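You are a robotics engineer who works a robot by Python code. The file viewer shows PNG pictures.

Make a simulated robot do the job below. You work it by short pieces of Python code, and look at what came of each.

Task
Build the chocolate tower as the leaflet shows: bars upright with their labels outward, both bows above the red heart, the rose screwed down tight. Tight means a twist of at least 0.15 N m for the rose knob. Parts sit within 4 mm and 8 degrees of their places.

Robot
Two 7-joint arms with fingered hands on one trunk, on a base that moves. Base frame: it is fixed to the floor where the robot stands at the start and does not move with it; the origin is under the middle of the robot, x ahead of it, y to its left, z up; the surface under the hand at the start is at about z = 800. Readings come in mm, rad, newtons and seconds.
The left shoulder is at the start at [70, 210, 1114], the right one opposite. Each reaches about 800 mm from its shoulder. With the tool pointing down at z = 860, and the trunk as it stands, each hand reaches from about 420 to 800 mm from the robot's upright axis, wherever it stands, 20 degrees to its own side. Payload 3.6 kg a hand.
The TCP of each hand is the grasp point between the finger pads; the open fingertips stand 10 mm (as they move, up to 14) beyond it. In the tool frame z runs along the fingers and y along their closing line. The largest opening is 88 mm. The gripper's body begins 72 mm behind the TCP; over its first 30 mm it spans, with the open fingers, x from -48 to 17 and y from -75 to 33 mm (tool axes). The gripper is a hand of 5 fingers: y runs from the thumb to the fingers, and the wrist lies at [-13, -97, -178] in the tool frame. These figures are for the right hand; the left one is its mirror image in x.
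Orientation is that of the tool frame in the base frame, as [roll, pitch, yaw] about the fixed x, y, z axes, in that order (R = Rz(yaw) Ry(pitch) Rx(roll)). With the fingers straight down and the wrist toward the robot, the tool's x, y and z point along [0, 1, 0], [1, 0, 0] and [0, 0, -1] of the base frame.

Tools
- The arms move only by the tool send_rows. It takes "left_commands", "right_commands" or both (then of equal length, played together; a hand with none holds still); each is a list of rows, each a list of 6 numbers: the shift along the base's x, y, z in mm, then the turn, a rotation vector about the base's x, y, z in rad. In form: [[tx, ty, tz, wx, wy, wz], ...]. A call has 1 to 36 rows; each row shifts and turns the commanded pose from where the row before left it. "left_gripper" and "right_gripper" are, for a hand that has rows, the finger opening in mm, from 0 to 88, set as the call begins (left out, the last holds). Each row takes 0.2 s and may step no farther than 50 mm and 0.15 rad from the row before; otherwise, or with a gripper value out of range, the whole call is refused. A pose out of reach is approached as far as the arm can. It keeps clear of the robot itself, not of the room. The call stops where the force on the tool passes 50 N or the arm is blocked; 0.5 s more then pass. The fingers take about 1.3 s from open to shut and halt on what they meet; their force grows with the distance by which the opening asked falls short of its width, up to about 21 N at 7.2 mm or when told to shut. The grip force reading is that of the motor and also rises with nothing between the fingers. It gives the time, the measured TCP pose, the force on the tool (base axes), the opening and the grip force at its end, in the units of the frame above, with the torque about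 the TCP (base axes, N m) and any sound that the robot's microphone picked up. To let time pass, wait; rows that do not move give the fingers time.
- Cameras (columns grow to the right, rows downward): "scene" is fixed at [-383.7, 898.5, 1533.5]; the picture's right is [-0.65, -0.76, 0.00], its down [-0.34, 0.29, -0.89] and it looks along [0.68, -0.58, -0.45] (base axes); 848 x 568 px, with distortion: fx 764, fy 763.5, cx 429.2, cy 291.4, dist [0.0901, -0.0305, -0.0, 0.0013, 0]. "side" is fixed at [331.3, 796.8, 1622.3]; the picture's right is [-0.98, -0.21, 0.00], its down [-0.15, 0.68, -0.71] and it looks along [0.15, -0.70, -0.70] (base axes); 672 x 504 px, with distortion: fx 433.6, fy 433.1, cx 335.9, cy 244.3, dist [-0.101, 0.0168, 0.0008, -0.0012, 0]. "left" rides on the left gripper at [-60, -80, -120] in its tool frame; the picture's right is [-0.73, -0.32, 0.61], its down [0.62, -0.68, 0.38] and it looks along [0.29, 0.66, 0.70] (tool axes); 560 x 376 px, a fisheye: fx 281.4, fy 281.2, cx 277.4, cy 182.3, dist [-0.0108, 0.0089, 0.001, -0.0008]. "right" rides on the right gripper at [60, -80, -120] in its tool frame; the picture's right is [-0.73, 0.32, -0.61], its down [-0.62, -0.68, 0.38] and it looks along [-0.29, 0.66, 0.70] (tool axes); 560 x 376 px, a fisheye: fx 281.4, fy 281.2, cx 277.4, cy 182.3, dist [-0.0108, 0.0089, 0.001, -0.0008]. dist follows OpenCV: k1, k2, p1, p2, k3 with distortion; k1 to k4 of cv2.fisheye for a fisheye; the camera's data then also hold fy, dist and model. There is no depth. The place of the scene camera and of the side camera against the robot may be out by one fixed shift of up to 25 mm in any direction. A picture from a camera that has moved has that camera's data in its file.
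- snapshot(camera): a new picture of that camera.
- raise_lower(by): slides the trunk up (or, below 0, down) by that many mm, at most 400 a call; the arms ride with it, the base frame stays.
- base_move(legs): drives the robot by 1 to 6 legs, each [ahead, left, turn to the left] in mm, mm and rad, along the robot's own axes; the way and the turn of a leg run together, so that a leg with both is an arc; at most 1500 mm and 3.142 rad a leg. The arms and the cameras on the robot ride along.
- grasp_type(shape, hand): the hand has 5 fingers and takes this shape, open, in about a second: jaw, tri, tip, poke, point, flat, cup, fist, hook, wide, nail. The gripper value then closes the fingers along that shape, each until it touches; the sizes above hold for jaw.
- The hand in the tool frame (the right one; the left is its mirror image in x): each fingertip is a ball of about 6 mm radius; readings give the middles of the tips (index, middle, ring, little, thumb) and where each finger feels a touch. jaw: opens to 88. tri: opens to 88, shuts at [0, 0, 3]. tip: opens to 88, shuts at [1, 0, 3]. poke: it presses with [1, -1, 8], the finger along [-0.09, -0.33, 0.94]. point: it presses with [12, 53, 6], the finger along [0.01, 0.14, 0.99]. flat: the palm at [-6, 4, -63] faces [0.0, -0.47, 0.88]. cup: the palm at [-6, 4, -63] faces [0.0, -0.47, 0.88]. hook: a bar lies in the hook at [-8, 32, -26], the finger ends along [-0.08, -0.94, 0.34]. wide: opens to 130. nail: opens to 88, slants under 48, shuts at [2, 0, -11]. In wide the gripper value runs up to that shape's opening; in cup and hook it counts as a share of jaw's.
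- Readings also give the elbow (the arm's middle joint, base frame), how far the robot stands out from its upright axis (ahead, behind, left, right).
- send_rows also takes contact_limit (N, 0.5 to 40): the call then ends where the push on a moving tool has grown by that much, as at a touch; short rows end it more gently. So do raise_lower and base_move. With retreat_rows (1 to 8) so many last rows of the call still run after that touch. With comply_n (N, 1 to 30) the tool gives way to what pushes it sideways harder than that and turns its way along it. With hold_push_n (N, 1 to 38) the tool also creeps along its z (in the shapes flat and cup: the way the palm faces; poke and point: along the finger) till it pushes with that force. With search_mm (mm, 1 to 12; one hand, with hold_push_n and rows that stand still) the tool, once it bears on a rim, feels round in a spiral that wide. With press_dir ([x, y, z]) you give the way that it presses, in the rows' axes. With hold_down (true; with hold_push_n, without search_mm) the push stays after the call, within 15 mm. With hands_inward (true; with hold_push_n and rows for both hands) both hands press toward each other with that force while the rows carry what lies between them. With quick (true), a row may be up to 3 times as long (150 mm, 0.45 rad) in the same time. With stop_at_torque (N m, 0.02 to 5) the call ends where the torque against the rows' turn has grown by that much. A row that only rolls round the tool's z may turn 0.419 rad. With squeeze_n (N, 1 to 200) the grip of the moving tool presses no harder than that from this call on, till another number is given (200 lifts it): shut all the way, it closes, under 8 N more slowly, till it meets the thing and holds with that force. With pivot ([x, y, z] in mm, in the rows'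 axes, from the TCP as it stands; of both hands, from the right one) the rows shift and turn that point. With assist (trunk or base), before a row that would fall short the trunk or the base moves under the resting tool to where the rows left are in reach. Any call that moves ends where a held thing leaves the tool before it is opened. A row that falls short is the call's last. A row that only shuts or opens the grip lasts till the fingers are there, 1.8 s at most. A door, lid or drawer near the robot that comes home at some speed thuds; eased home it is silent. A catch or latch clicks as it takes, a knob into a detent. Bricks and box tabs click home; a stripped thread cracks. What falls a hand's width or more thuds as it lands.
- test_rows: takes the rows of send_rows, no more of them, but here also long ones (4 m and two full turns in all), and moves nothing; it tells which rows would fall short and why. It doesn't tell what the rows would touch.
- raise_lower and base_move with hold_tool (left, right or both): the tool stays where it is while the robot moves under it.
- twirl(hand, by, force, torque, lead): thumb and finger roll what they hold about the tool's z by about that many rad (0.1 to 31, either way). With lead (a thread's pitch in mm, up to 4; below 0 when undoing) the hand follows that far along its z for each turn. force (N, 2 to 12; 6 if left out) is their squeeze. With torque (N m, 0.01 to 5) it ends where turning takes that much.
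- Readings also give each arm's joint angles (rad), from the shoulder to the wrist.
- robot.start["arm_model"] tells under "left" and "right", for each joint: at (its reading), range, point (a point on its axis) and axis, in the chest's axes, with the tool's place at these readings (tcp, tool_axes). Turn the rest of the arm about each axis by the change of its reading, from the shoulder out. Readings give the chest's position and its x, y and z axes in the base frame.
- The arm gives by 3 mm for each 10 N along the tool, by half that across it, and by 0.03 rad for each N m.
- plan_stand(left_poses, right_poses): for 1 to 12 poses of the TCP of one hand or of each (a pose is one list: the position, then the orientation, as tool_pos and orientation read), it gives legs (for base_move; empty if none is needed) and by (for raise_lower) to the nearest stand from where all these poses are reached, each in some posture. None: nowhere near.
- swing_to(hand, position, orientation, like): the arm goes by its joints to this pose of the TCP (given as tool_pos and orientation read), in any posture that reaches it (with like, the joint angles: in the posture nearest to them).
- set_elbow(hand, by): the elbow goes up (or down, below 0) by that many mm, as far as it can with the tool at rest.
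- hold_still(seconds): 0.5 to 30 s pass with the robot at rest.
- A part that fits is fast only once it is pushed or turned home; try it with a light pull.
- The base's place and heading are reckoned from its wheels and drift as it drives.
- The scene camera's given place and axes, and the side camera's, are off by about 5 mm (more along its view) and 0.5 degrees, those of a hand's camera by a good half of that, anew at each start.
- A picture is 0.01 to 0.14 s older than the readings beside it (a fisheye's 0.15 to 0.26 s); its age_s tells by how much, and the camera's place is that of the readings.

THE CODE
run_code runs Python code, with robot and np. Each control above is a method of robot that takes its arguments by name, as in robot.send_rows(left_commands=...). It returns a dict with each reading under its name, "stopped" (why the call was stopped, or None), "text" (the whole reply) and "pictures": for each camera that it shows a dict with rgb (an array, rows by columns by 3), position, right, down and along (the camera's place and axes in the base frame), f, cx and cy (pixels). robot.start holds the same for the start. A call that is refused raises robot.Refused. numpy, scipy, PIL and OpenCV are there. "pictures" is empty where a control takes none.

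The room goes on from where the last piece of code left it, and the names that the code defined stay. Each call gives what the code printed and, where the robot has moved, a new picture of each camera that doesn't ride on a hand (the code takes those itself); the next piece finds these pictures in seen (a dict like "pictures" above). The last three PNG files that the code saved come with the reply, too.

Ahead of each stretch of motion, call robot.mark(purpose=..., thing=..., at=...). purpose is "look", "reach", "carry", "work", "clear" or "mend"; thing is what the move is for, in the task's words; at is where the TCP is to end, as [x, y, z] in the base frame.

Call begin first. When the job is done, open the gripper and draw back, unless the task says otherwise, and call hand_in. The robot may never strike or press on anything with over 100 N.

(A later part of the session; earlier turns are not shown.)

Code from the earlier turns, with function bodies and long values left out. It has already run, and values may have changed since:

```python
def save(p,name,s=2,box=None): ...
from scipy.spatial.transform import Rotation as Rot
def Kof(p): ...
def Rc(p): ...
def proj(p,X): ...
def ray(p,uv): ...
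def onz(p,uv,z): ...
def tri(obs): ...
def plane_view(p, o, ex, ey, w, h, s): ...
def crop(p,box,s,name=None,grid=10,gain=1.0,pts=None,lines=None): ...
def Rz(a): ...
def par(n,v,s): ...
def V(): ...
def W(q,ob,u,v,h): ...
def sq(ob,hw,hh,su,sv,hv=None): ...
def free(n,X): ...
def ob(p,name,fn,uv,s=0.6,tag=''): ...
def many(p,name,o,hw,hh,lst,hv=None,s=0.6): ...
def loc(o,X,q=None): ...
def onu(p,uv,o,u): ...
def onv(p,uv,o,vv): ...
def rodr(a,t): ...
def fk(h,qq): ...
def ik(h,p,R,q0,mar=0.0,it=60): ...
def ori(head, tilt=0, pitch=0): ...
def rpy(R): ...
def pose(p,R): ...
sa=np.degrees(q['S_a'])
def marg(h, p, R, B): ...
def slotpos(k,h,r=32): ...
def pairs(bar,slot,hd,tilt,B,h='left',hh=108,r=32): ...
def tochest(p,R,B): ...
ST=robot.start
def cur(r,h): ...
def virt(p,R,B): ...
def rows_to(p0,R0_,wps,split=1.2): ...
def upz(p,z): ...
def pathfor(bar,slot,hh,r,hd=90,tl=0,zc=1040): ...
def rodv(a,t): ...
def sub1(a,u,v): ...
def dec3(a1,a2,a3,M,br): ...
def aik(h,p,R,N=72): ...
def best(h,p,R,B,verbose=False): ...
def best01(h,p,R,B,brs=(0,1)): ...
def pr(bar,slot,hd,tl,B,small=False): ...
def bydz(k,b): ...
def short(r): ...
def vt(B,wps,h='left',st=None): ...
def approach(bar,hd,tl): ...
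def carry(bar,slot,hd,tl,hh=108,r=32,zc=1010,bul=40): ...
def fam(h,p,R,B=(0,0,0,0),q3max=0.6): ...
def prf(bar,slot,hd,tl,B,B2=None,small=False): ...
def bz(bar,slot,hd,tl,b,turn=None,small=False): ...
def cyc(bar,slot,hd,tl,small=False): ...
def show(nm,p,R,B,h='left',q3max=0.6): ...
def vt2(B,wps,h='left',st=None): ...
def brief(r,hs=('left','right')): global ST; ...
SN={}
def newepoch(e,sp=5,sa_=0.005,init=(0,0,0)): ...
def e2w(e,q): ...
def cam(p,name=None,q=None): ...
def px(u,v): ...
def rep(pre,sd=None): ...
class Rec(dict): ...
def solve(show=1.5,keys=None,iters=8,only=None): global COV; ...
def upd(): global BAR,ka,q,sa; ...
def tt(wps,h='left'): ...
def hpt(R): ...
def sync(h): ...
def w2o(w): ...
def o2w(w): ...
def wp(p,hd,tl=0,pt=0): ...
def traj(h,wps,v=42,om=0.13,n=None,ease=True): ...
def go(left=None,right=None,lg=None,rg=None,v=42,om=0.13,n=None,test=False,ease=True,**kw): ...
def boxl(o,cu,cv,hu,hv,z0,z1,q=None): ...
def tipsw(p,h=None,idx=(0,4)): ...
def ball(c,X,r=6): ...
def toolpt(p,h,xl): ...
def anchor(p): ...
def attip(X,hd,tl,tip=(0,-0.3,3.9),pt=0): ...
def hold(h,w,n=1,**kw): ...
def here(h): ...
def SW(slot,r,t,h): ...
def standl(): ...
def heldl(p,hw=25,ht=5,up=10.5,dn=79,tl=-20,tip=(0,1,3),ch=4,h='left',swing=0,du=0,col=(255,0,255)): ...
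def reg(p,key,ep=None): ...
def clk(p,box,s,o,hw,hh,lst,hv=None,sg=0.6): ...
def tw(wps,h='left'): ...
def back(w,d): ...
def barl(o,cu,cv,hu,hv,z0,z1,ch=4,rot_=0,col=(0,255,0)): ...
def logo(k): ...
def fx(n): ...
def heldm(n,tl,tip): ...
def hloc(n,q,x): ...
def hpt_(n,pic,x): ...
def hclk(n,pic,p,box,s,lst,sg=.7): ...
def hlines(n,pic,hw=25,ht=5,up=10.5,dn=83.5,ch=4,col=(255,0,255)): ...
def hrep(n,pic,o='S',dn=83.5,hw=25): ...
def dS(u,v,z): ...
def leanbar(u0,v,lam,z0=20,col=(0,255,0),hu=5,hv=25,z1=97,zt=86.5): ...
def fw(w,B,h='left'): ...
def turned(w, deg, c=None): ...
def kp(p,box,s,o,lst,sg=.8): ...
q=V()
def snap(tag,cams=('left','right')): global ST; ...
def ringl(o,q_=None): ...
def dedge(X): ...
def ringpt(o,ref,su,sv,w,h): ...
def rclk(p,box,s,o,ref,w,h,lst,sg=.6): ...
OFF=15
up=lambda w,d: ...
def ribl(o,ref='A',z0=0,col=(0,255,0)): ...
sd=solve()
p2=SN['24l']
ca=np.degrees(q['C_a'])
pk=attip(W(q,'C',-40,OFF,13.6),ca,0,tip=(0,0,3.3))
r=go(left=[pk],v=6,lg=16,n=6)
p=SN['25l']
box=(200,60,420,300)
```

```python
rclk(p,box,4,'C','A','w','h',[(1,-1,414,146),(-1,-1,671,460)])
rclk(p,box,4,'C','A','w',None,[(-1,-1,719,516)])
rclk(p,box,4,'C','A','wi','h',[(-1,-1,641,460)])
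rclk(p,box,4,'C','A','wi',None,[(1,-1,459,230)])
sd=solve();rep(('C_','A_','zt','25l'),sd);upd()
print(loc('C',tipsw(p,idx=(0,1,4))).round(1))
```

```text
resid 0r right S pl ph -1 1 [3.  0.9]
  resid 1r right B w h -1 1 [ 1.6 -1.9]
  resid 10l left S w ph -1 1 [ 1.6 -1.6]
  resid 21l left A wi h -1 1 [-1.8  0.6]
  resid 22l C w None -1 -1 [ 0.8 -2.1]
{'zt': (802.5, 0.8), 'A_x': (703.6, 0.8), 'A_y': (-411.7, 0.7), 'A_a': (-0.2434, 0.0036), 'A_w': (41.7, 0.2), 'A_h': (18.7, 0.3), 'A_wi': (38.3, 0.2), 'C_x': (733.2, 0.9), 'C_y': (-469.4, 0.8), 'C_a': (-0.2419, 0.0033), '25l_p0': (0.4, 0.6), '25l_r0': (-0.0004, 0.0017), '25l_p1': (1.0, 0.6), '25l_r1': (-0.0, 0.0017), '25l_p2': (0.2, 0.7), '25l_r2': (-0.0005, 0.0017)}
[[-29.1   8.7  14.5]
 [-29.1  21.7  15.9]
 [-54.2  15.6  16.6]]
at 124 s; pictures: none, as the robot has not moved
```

```python
anchor(p)
r=go(left=[here('left')+np.r_[0,0,-1.5,0,0,0]],n=1)
r=hold('left',0,squeeze_n=10)
print(r['left_fingertips'])
snap('26',('left',));p=SN['26l']
crop(cam(p),box,4,'b.png',lines=ribl('C'),gain=1.5)
print(loc('C',tipsw(p,idx=(0,1,4))).round(1))
```

```text
anchor shift [ 0.29  0.06  0.91 -0.04  0.33 -0.02]
stopped: None | t 125.2 base [137.2, -199.7, -1.029] chest [138.1, -201.4, 1335.9]
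  left [703.1, -435.7, 817.2] [3.142, -0.005, 1.346] F [-0.1, 0.2, -0.1] M [-0.02, -0.01, 0.03] w 16.7 gf 0.0 q [0.635, 0.857, -1.319, 1.414, 0.265, -1.07, 1.826]
   > left joints allow a turn about the tool's z of: [2.269, -1.571]
  err left [-0.1 -1.2 -1.7] [-0.03  0.06  0.05] tips [[-7.0, 13.8, 3.3], [-0.3, -15.2, 2.2]]
stopped: None | t 126.6 base [137.3, -199.7, -1.029] chest [138.2, -201.4, 1335.9]
  left [702.7, -435.6, 816.7] [-3.136, 0.002, 1.345] F [-0.8, -0.1, 0.0] M [0.0, 0.03, -0.03] w 0.9 gf 9.9 q [0.632, 0.859, -1.318, 1.414, 0.267, -1.061, 1.829]
   > left_mean force: [0.23, 0.03, 0.16]
   > left_touch: [[-6.8, 1.5, 3.3], [6.9, 0.2, 3.5], -, -, [0.3, -0.8, 1.6]]
   > right_mean force: [-0.34, 0.04, -0.08]
   > left joints allow a turn about the tool's z of: [2.269, -1.571]
  tips [[-6.7, 5.6, 3.2], [-1.7, -6.2, 2.1]]
[[-6.7, 5.6, 3.2], [8.8, 4.0, 2.8], [21.9, -5.6, -49.3], [30.3, -7.1, -53.4], [-1.7, -6.2, 2.1]]
  pic 26l vs last reading [-1.6  1.2  0.9]
[[-36.3   8.4  11.9]
 [-37.8  23.9  12.3]
 [-48.   13.5  13.1]]
at 127 s; pictures: scene, side, b.png
```

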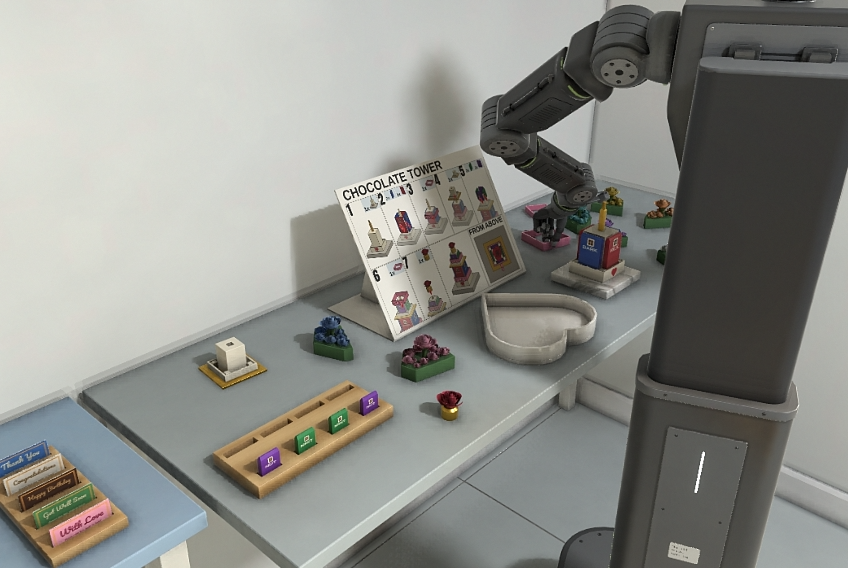

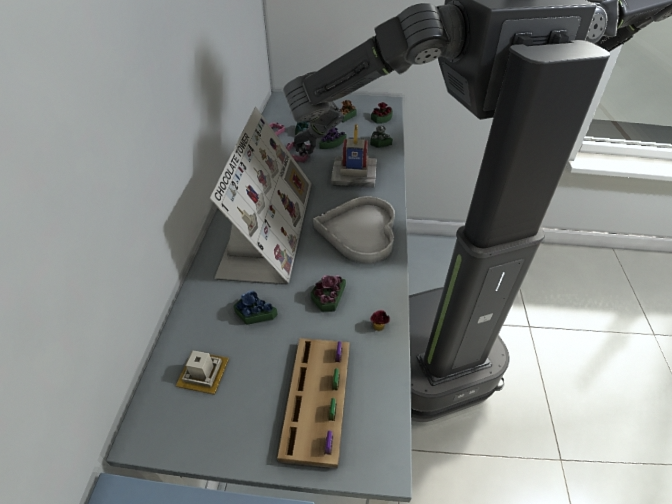

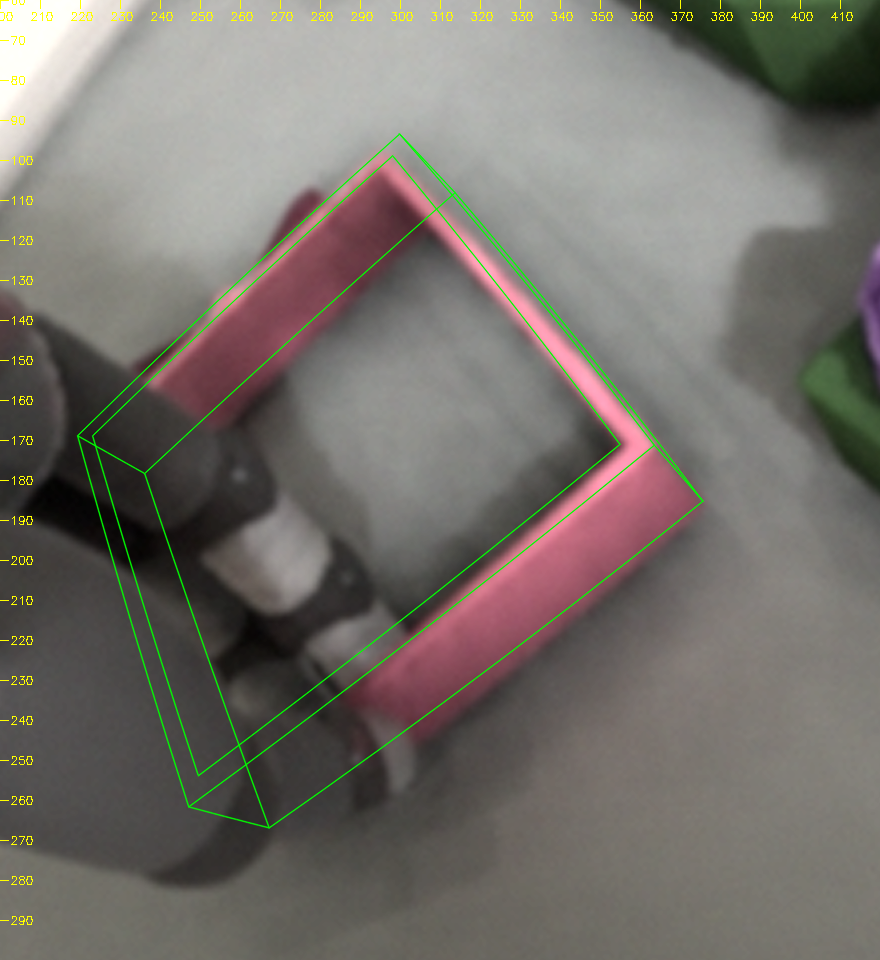

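```python
upd()
pl=attip(W(q,'S',39.9,-OFF,121),sa-180,0,tip=(0,0,3))
robot.mark(purpose='carry',thing='big ribbon',at=[round(float(x),1) for x in w2o(pl)[:3]])
r=go(left=[up(here('left'),45)],v=9)
print(r['left_fingertips'])
snap('27',('left',));p=SN['27l']
crop(cam(p),box,4,'a.png',gain=1.5)
s=robot.snapshot(camera='scene')['pictures']['scene'];save(s,'b.png',6,(490,160,650,300))
```

```text
stopped: None | t 128.5 base [137.3, -199.7, -1.029] chest [137.4, -201.0, 1335.4]
  left [702.0, -434.3, 861.7] [-3.136, 0.002, 1.347] F [-0.5, 0.4, -0.5] M [0.01, 0.0, 0.01] w 0.3 gf 10.1 q [0.691, 0.951, -1.319, 1.578, 0.333, -1.157, 1.805]
   > left_touch: [[-8.4, 2.5, 1.5], [8.4, 0.2, 2.9], -, -, [-0.4, -2.0, 2.7]]
   > left joints allow a turn about the tool's z of: [1.047, -1.745]
  err left [-1.2  0.2 -2.2] [-0.36  0.43  0.11] tips [[-7.5, 5.0, 3.5], [-1.7, -6.2, 2.1]]
[[-7.5, 5.0, 3.5], [8.8, 4.0, 2.8], [21.5, -4.0, -55.8], [31.0, -4.2, -59.0], [-1.7, -6.2, 2.1]]
  pic 27l vs last reading [ 1.8 -1.3  0.7]
at 128 s; pictures: scene, side, a.png, b.png
```

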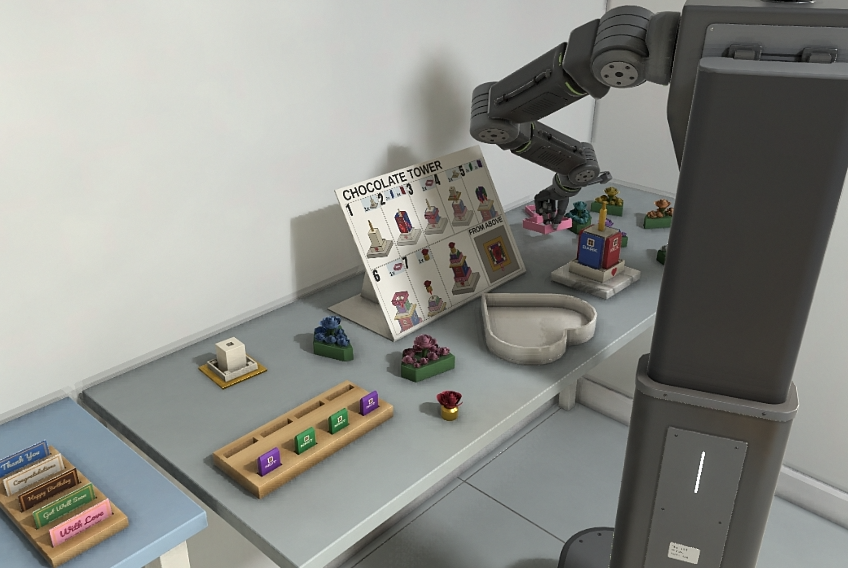

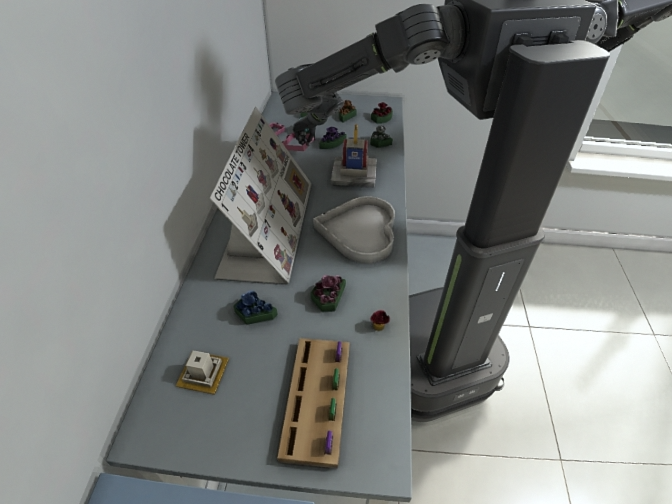

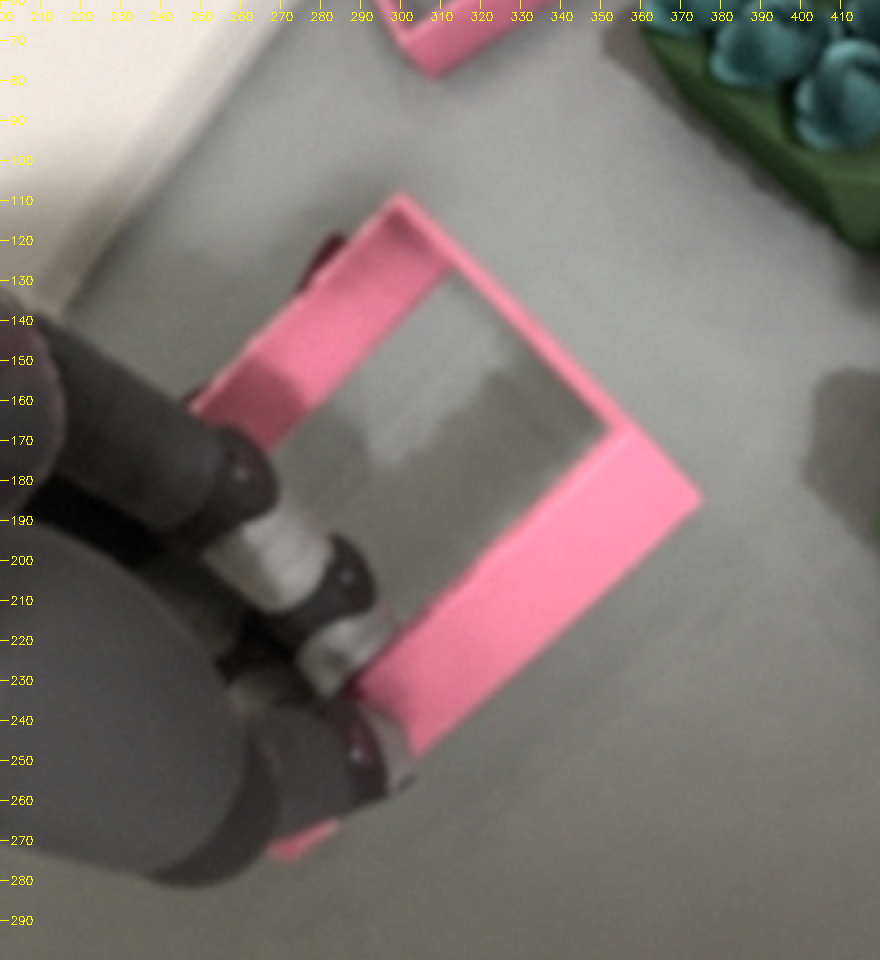

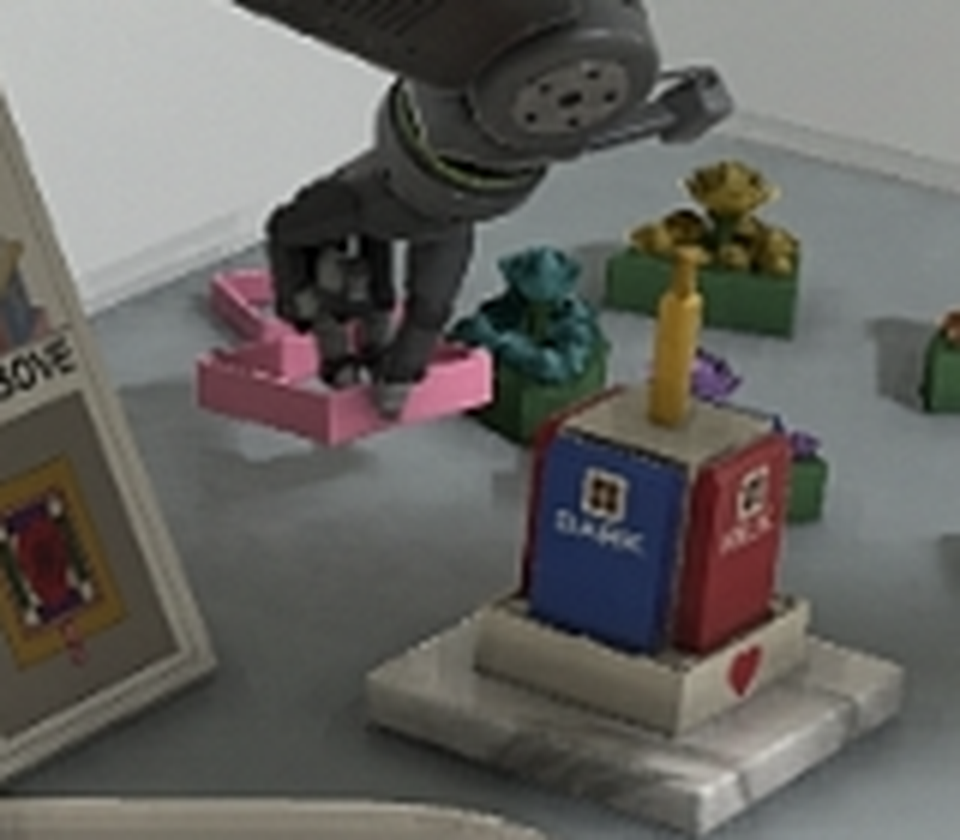

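```python
from scipy.optimize import least_squares
RB0=np.array([[0,1,0],[1,0,0],[0,0,-1.]])  # object (u,v,h) -> tool
def heldpts(p,x,pts,Rb=RB0):
    R=Rot.from_rotvec(x[3:]).as_matrix()@Rb
    T=np.asarray(pts,float)@R.T+x[:3];q=V()
    return np.array([toolpt(p,p['name'],lambda q,t=t:t)(q) for t in T])
def fitheld(p,box,s,lst,x0,pri,Rb=RB0,extra=None):
    pts=np.array([l[0] for l in lst],float);uv=np.array([[l[1]/s+box[0],l[2]/s+box[1]] for l in lst]);c=cam(p)
    def f(x):
        r=[((proj(c,heldpts(p,x,pts,Rb))-uv)/.6).ravel(),(x-x0)/pri]
        if extra: r.append(np.atleast_1d(extra(x)))
        return np.concatenate(r)
    o=least_squares(f,x0);sd=np.sqrt(np.diag(np.linalg.inv(o.jac.T@o.jac)))
    print('held',o.x[:3].round(1),np.degrees(o.x[3:]).round(1),'sd',sd[:3].round(1),np.degrees(sd[3:]).round(1),'res',(o.fun[:uv.size]*.6).round(1))
    return o.x
def ringpts(w,wi,h):
    c=[(1,1),(1,-1),(-1,-1),(-1,1),(1,1)]
    return [[(a*w,b*w,z) for a,b in c] for z in(0,h)]+[[(a*wi,b*wi,h) for a,b in c]]+[[(a*w,b*w,z) for z in(0,h)] for a,b in c[:4]]
w_,wi_,h_=q['A_w'],q['A_wi'],q['A_h']
lst=[((w_,-w_,h_),401,191),((-w_,-w_,h_),636,423),((-w_,-w_,0),704,498),((-wi_,-wi_,h_),611,429),((wi_,-wi_,0),455,268),((-w_,w_,0),290,865),((wi_,-wi_,h_),400,209)]
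def wallc(x):
    R=Rot.from_rotvec(x[3:]).as_matrix()@RB0
    return (((np.array([0,0,2.5])-x[:3])@R)[0]+40)/.7
XH=fitheld(p,box,4,lst,np.array([-15,40,15,0,0,0.]),np.array([3,9,9,.3,.3,.3]),extra=wallc)
R=Rot.from_rotvec(XH[3:]).as_matrix()@RB0
print('tips in ribbon',((np.array(ST['left_fingertips'])[[0,1,4]]-XH[:3])@R).round(1))
crop(cam(p),box,4,'a.png',gain=1.5,lines=[heldpts(p,XH,l) for l in ringpts(w_,wi_,h_)])
s['name']='scene'
crop(cam(s),(490,160,650,300),6,'b.png',lines=[heldpts(p,XH,l) for l in ringpts(w_,wi_,h_)])
```

```text
held [-12.4  37.9  20.9] [ 8.3 -1.4 -5.1] sd [0.2 0.4 0.5] [0.3 0.4 0.2] res [ 0.4 -0.1  1.   0.7 -0.3 -1.1 -0.8  0.3  0.6  0.2 -0.1 -0.7 -0.9  0.4]
tips in ribbon [[-34.6   7.5  12.7]
 [-34.2  23.8  13.8]
 [-45.3  14.3  12.7]]
at 128 s; pictures: a.png, b.png
```

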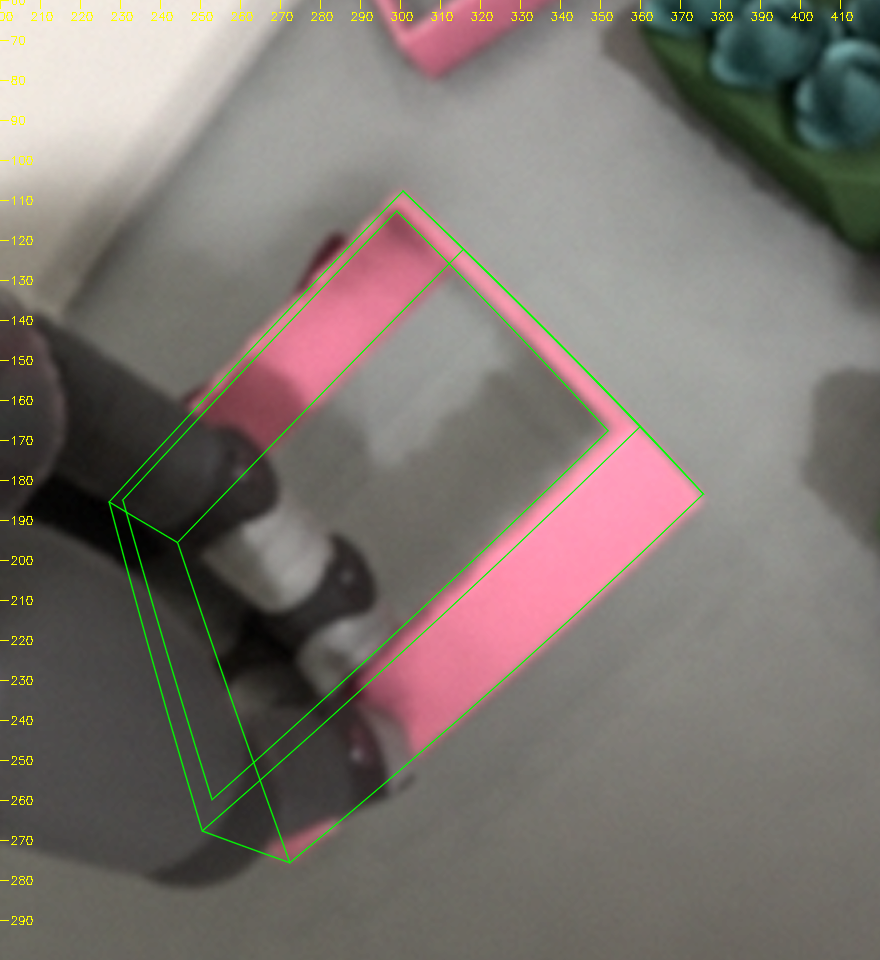

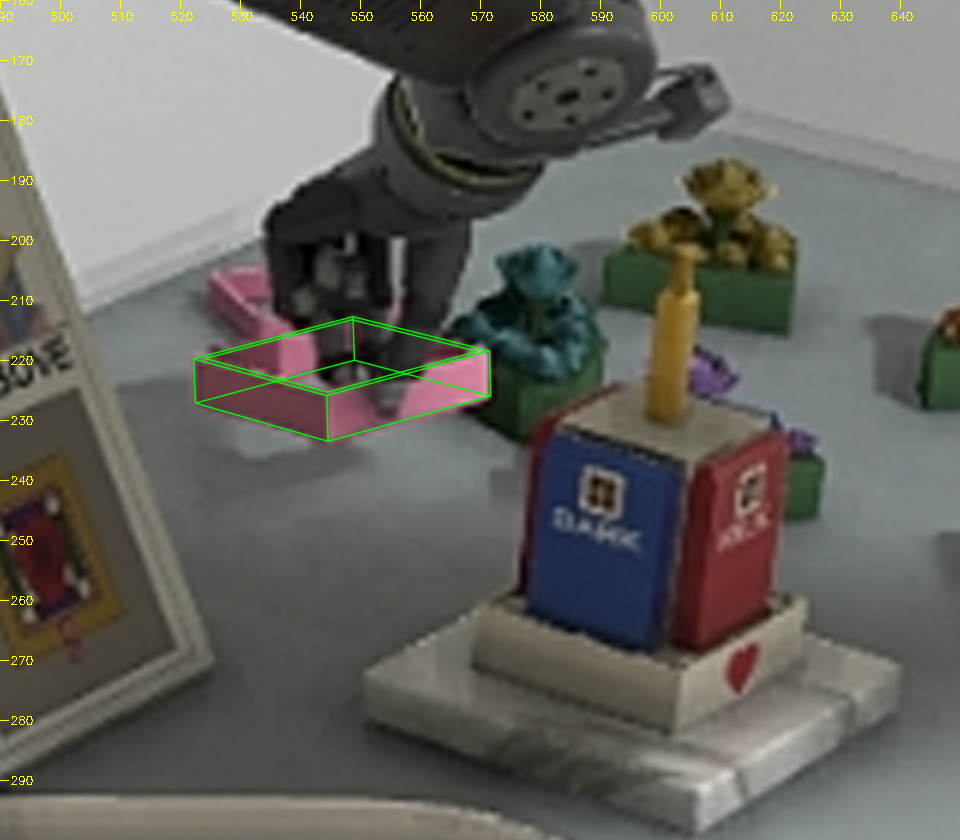

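```python
def rayt(p,uv):
    c=cam(p);q=V();o=toolpt(p,p['name'],(0,0,0))(q);Rt=np.array([toolpt(p,p['name'],e)(q)-o for e in np.eye(3)]).T
    return (c['position']-o)@Rt,ray(c,uv)@Rt
def onx(p,uv,x):
    o,d=rayt(p,uv);return o+d*(x-o[0])/d[0]
R=Rot.from_rotvec(XH[3:]).as_matrix()@RB0
for nm,uv,x in(('PIP',(259.7,178),-15),('DIP',(286.5,204.5),-14),('PIPback',(266,171),-8),('prox back',(232,153),-8),('prox back2',(212,140),-8),('thumbIP',(289,248),-9)):
    X=onx(p,uv,x);print(nm,X.round(1),((X-XH[:3])@R).round(1))
def toolfor(x,Pw,yaw,Rb=RB0,near=None):
    Rh=Rot.from_rotvec(x[3:]).as_matrix()@Rb;Rt=Rz(np.radians(yaw))@Rh.T
    a=hpt(Rt);a[0]+=360*np.round(((yaw if near is None else near)-a[0])/360)
    return np.r_[np.asarray(Pw)-Rt@x[:3],a]
upd()
plf=lambda h: toolfor(XH,W(q,'S',0,0,h),sa-180)
print(plf(108),plf(200))
h0=here('left')
path=[wp(h0[:3]+[-4,4,55],-24,0,-2),wp((655,-420,1000),-70,0,-5),wp((600,-395,1028),-130,0,-7),plf(203),plf(180),plf(135)]
T=go(left=path,test=True,v=36)
for x in T['left'][1][::2]:
    w=o2w(x);Rt=ori(*w[3:]);Rh=Rot.from_rotvec(XH[3:]).as_matrix()@RB0
    c=loc('S',w[:3]+Rt@XH[:3]);cs=loc('S',w[:3]+(XH[:3]+np.array(ringpts(42,38,18)[0])@Rh.T)@Rt.T)
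    print(w.round(0),c.round(0),cs[:,2].min().round(0))
```

```text
PIP [-15.   19.3 -28.6] [-25.7  -1.8  46.3]
DIP [-14.   10.5  -9.3] [-31.6   0.3  25.9]
PIPback [-8.  48.1 -2.3] [ 7.   3.1 24.6]
prox back [ -8.   43.2 -34.8] [-2.5  2.9 56. ]
prox back2 [ -8.   43.6 -50. ] [-4.3  2.6 71.1]
thumbIP [ -9.  -16.8 -16.9] [-59.1   7.6  29.7]
[ 561.47314535 -398.06158307  926.16614182 -178.24034782    1.73132887
   -8.18347091] [ 561.47314535 -398.06158307 1018.16614182 -178.24034782    1.73132887
   -8.18347091]
test 27 rows: ['every row is in reach']
[ 698. -445.  864.  -14.    0.   -0.] [ 201. -103.   40.] 34.0
[ 696. -443.  900.  -20.    0.   -1.] [ 197. -104.   78.] 72.0
[ 688. -436.  946.  -34.    0.   -3.] [ 182. -103.  125.] 120.0
[ 675. -430.  974.  -48.    0.   -4.] [ 161. -100.  154.] 149.0
[ 662. -423.  993.  -63.    0.   -5.] [138. -93. 173.] 169.0
[ 649. -417. 1005.  -77.    0.   -5.] [116. -85. 185.] 182.0
[ 635. -409. 1015.  -91.    0.   -6.] [ 94. -73. 195.] 192.0
[ 622. -402. 1022. -106.    0.   -6.] [ 72. -58. 203.] 201.0
[ 609. -396. 1027. -120.    0.   -7.] [ 52. -44. 208.] 206.0
[ 596. -395. 1028. -135.    0.   -7.] [ 35. -32. 209.] 207.0
[ 585. -396. 1028. -149.    0.   -7.] [ 21. -21. 209.] 208.0
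[ 5.730e+02 -3.970e+02  1.026e+03 -1.630e+02  1.000e+00 -8.000e+00] [  9. -10. 208.] 207.0
[ 562. -398. 1023. -178.    2.   -8.] [  0.  -0. 204.] 204.0
[ 561. -398.  965. -178.    2.   -8.] [  0.   0. 147.] 147.0
at 128 s; pictures: scene, side
```

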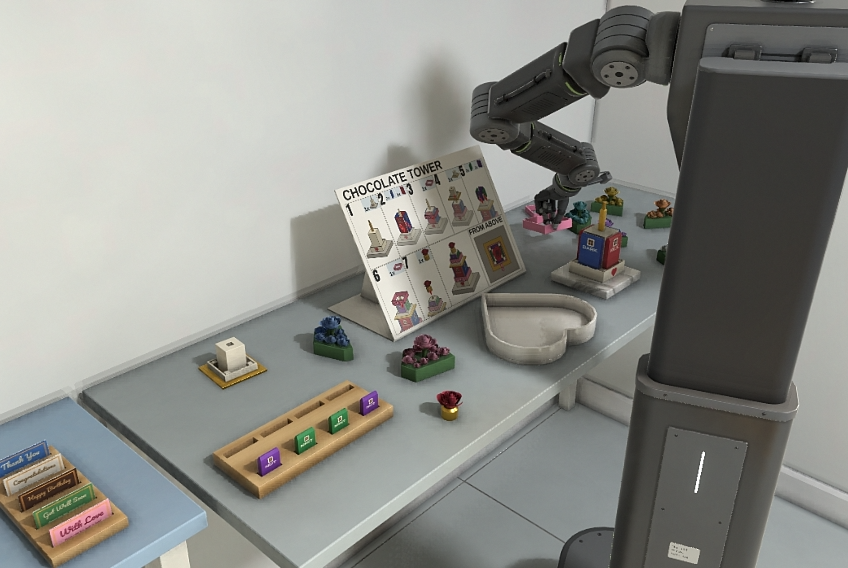

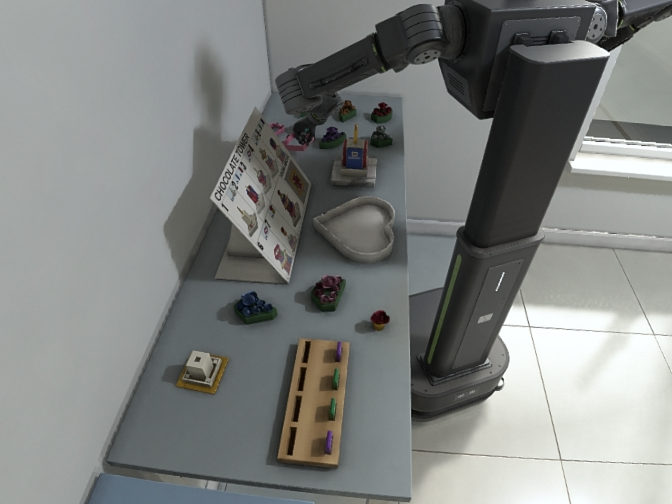

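```python
path[-1]=plf(130)
r=go(left=path,v=36)
print(r['left_fingertips'])
snap('28',('left',));p=SN['28l']
save(p,'c.png',2)
crop(cam(p),box,4,'a.png',gain=1.5)
crop(cam(p),box,4,'b.png',gain=1.5,lines=[(heldpts(p,XH,l),(0,255,255)) for l in ringpts(w_,wi_,h_)]+standl())
```

```text
stopped: None | t 134.4 base [137.3, -199.7, -1.029] chest [138.3, -201.0, 1334.0]
  left [564.4, -391.7, 946.1] [3.0, -0.019, -1.524] F [0.5, 0.3, 0.5] M [-0.01, -0.01, 0.0] w 0.3 gf 10.0 q [0.918, 1.094, -1.405, 1.552, 2.107, -1.265, -1.892]
   > left_touch: [[-6.9, 0.5, 1.8], [8.8, -0.5, 3.4], -, -, [1.1, -2.5, 2.5]]
   > left joints allow a turn about the tool's z of: [1.745, -1.222]
  err left [-1.1 -1.4 -2.1] [ 0.65 -0.04 -0.15] tips [[-7.5, 5.0, 3.5], [1.2, -5.3, 1.4]]
[[-7.5, 5.0, 3.5], [8.8, 4.0, 2.8], [21.5, -4.0, -55.8], [31.0, -4.2, -59.0], [1.2, -5.3, 1.4]]
  pic 28l vs last reading [ 0.5 -0.5  1.8]
at 134 s; pictures: scene, side, c.png, a.png, b.png
```

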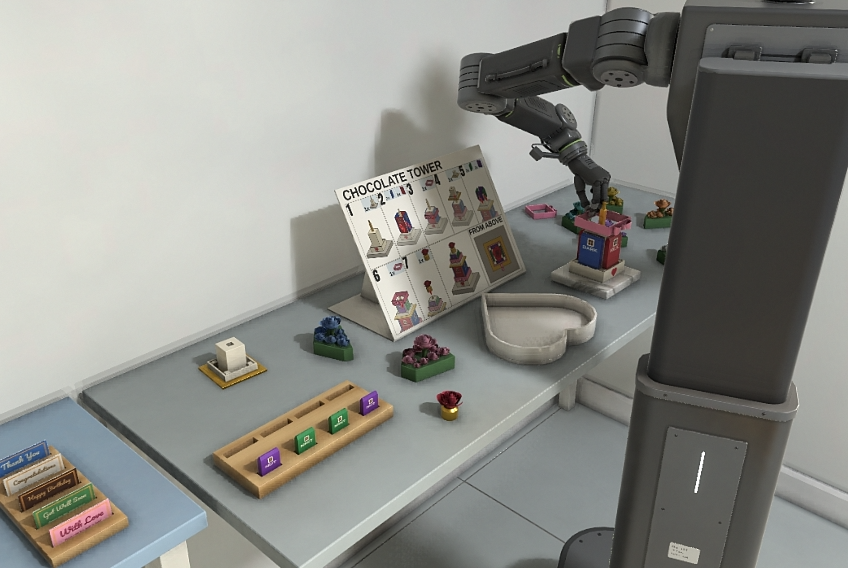

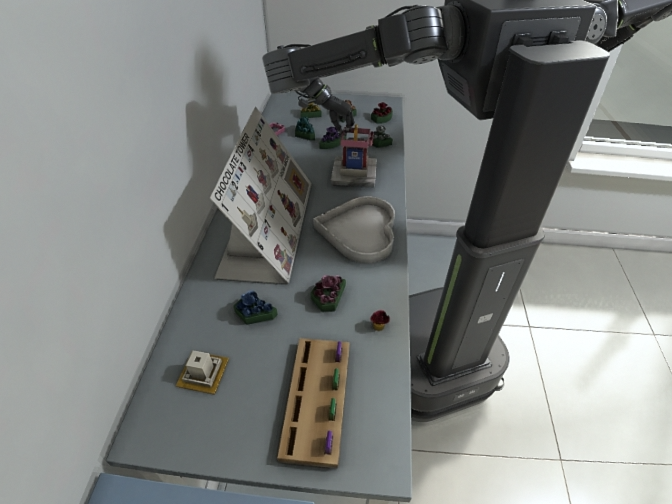

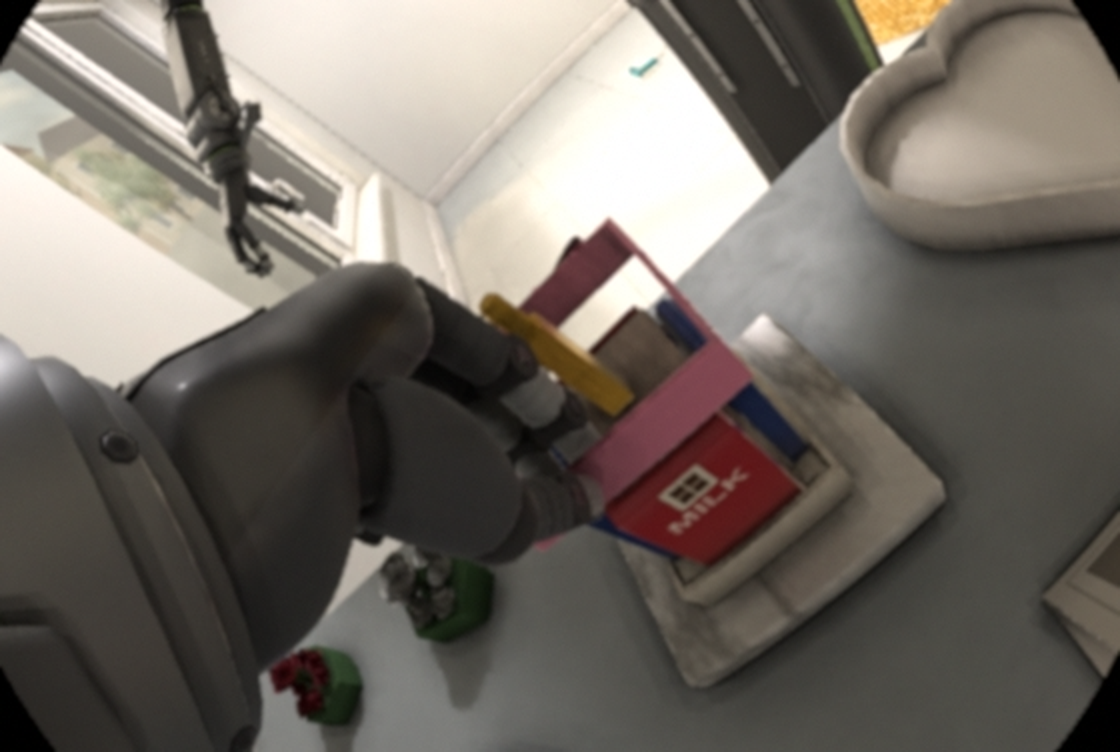

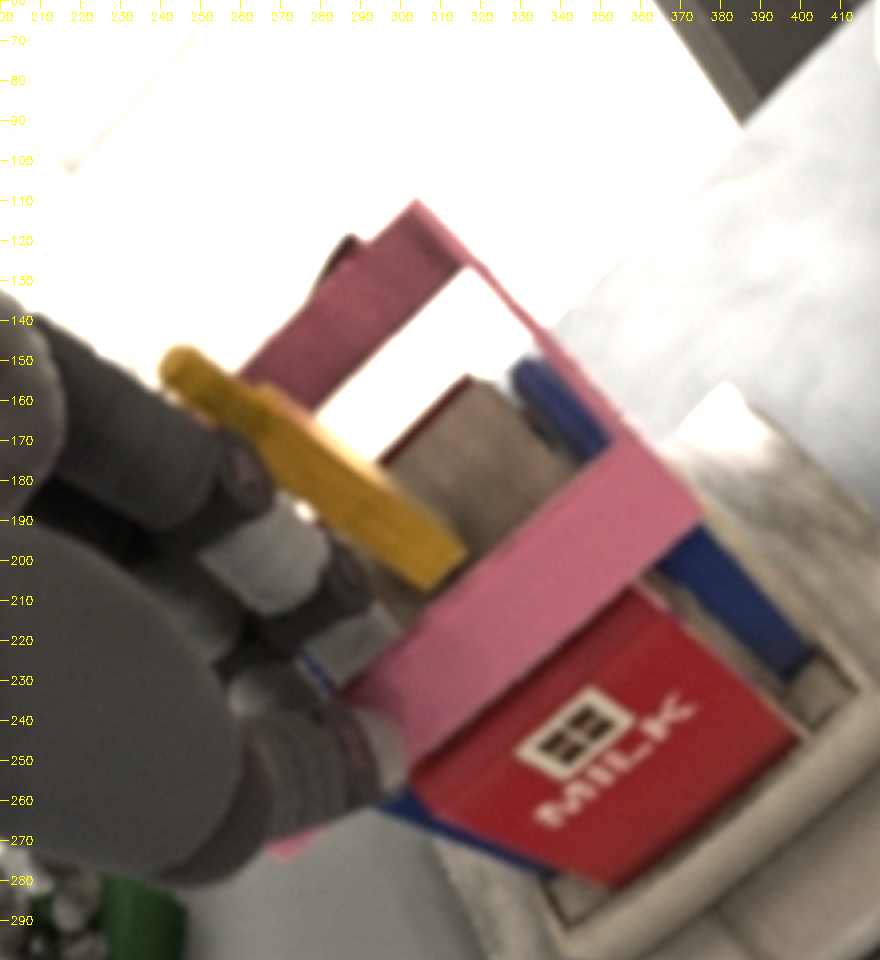

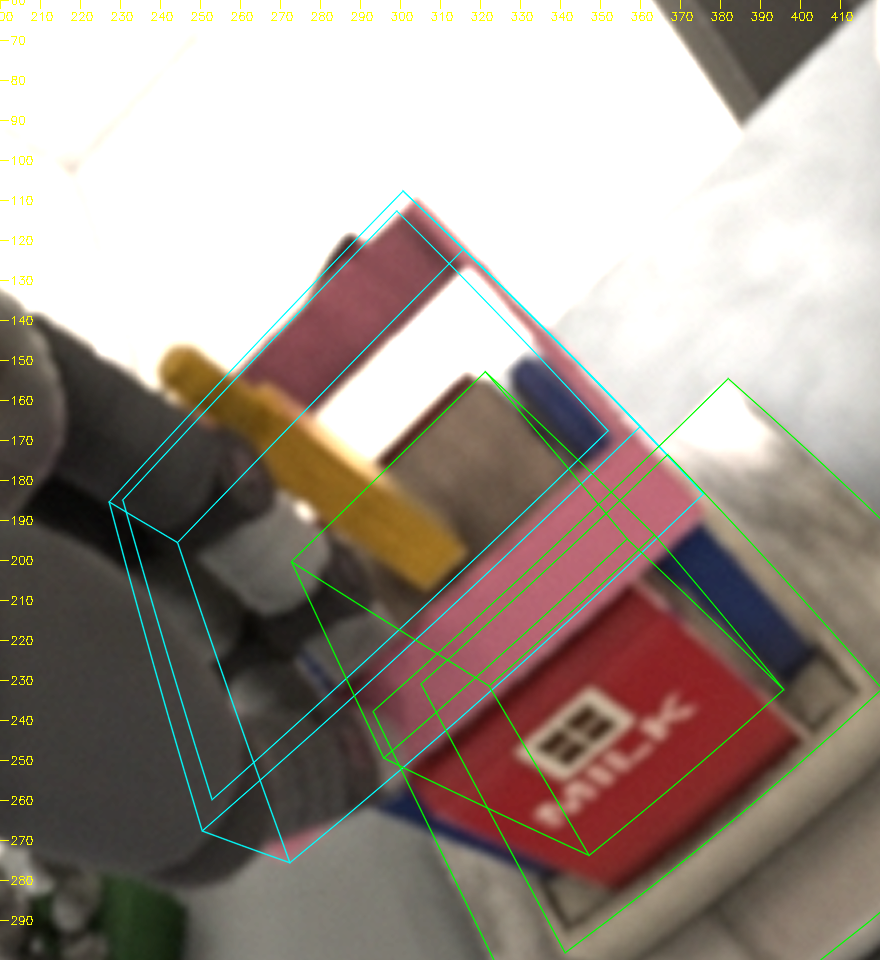

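```python
box2=(280,130,490,350)
crop(cam(p),box2,4.5,'a.png',gain=1.2)
s=fx('scene');crop(cam(s),(565,185,645,285),10,'b.png',gain=1.2)
d=fx('side');crop(cam(d),(325,110,390,190),12,'c.png',gain=1.4)
```

```text
at 134 s; pictures: a.png, b.png, c.png
```

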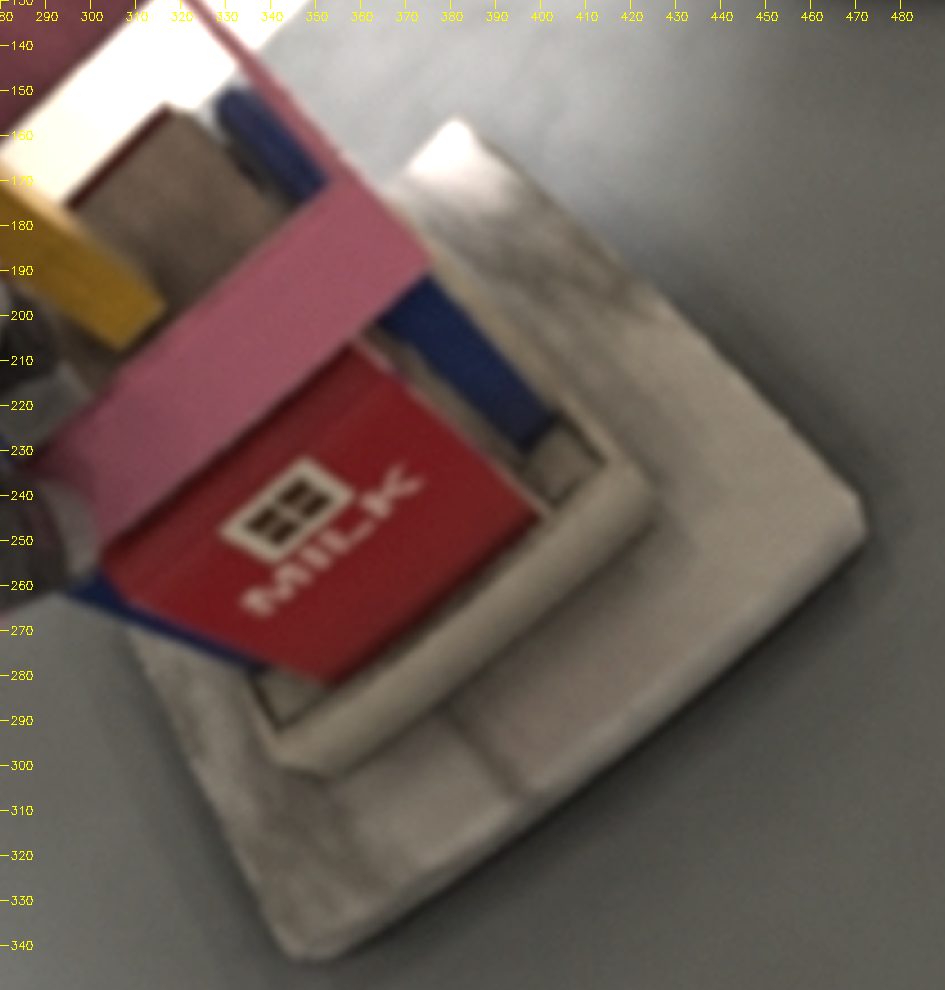

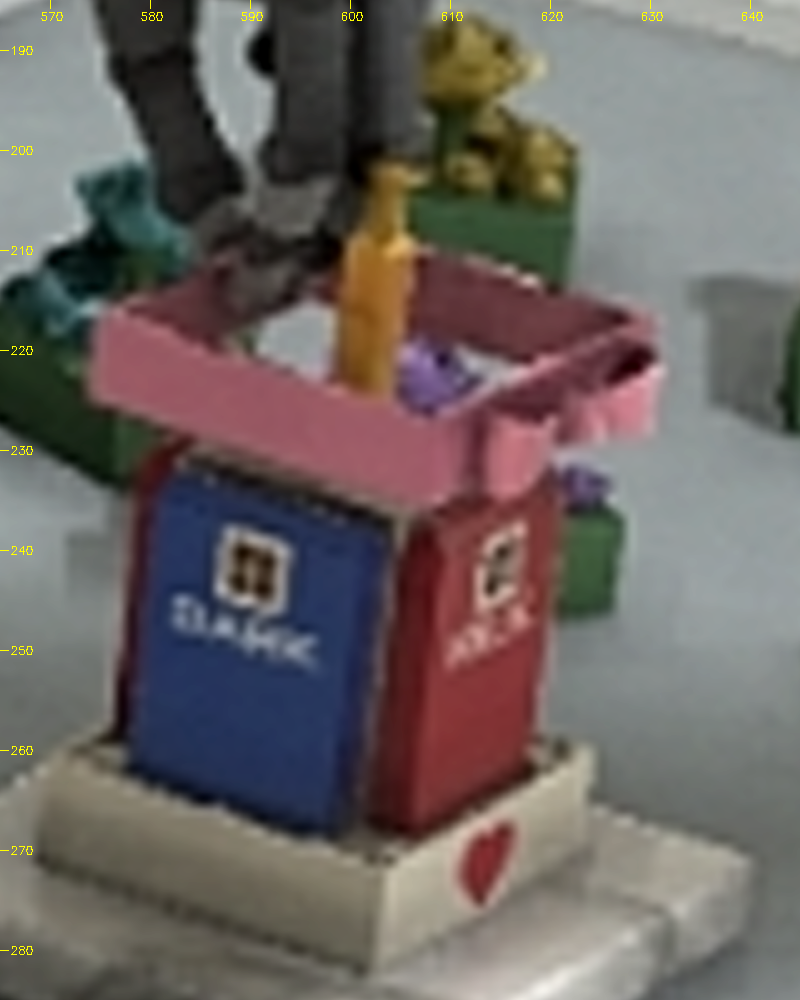

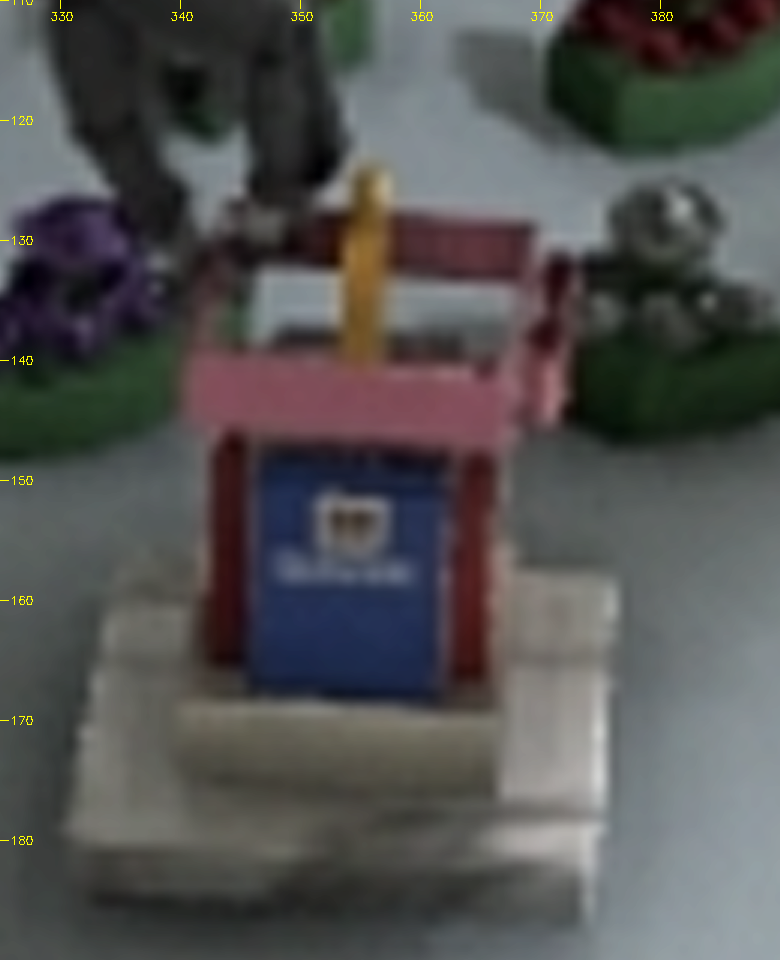

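```python
clk(p,box2,4.5,'S','pl','ph',[(-1,1,458,114),(1,1,859,494),(1,-1,288,952)])
clk(p,box2,4.5,'S','wi','wh',[(1,1,608,462),(1,-1,281,732)])
clk(p,box2,4.5,'S','w','ph',[(1,1,661,519)])
clk(p,box2,4.5,'S','r','ch',[(1,1,166,305),(1,-1,121,349)])
clk(p,box2,4.5,'S','c','ch',[(-1,1,181,108)])
sd=solve();rep(('S_','zt','28l','e2'),sd);upd()
lst=[((w_,-w_,h_),416,197),((-w_,-w_,0),706,521),((-wi_,-wi_,h_),612,441),((wi_,-wi_,0),467,266),((-w_,w_,0),284,862)]
s=fx('scene');cs=cam(s)
def ex(x):
    a=(proj(cs,heldpts(p,x,[(-w_,-w_,h_),(-w_,-w_,0),(w_,-w_,0),(w_,w_,h_)]))-(np.array([[92,316],[88,392],[450,508],[655,318]])/10+[565,185]))/.5
    return np.r_[wallc(x),a.ravel()]
XH=fitheld(p,box,4,lst,XH,np.array([2,3,3,.1,.1,.1]),extra=ex);print(ex(XH).round(1))
def heldS(p,x,o='S',Rb=RB0):
    P_=loc(o,heldpts(p,x,[(0,0,0),(1,0,0),(0,1,0),(0,0,1)],Rb));R=(P_[1:]-P_[0]).T
    print('held in',o,P_[0].round(1),'rpy',np.degrees(Rot.from_matrix(R).as_euler('xyz')).round(1))
heldS(p,XH)
bars=sum([barl('S',33,0,5,25,46,113,rot_=a,col=(255,255,0)) for a in(0,90,180,270)],[])
box3=(270,130,420,290)
crop(cam(p),box3,6,'a.png',gain=1.3,lines=bars+standl()[:2])
crop(cs,(565,185,645,285),10,'b.png',gain=1.2,lines=[(heldpts(p,XH,l),(0,255,255)) for l in ringpts(w_,wi_,h_)]+bars)
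crop(cam(d),(325,110,390,190),12,'c.png',gain=1.4,lines=[(heldpts(p,XH,l),(0,255,255)) for l in ringpts(w_,wi_,h_)]+bars)
```

```text
resid 0r right S pl ph -1 1 [3.  0.9]
  resid 1r right B w h -1 1 [ 1.6 -1.9]
  resid 10l left S w ph -1 1 [ 1.5 -1.6]
  resid 21l left A wi h -1 1 [-1.8  0.6]
  resid 22l C w None -1 -1 [ 0.8 -2.1]
  resid 28l left S pl ph 1 1 [-0.4  2. ]
  resid 28l left S w ph 1 1 [ 0.6 -3. ]
{'zt': (802.5, 0.8), 'S_x': (520.6, 0.6), 'S_y': (-387.4, 0.5), 'S_a': (0.117, 0.002), 'S_pl': (69.3, 0.2), 'S_ph': (20.2, 0.6), 'S_w': (42.0, 0.2), 'S_wh': (46.4, 0.6), 'S_c': (26.8, 0.0903), 'S_ch': (117.3, 0.5), 'S_sh': (165.2, 0.8), 'S_tip': (180.6, 0.6), 'S_r': (4.604, 0.0959), 'S_wi': (38.7, 0.1), 'e2x': (-0.2, 0.9), 'e2y': (0.5, 1.2), 'e2a': (-0.0191, 0.0022), '28l_p0': (0.2, 0.7), '28l_r0': (-0.0002, 0.0016), '28l_p1': (0.4, 0.6), '28l_r1': (0.0001, 0.0017), '28l_p2': (0.5, 0.6), '28l_r2': (-0.0005, 0.0015)}
held [-12.1  38.2  22.4] [ 8.  -0.5 -3.3] sd [0.2 0.3 0.4] [0.3 0.4 0.2] res [-0.2 -0.7 -0.4 -2.4  0.1  1.7  0.2  1.8 -0.  -0.4]
[ 0.2  0.9  0.1  0.1  1.3 -4.2 -0.7  0.9 -1.2]
held in S [ -0.9  -1.2 129. ] rpy [  0.4  -0.2 178.1]
at 134 s; pictures: a.png, b.png, c.png
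```

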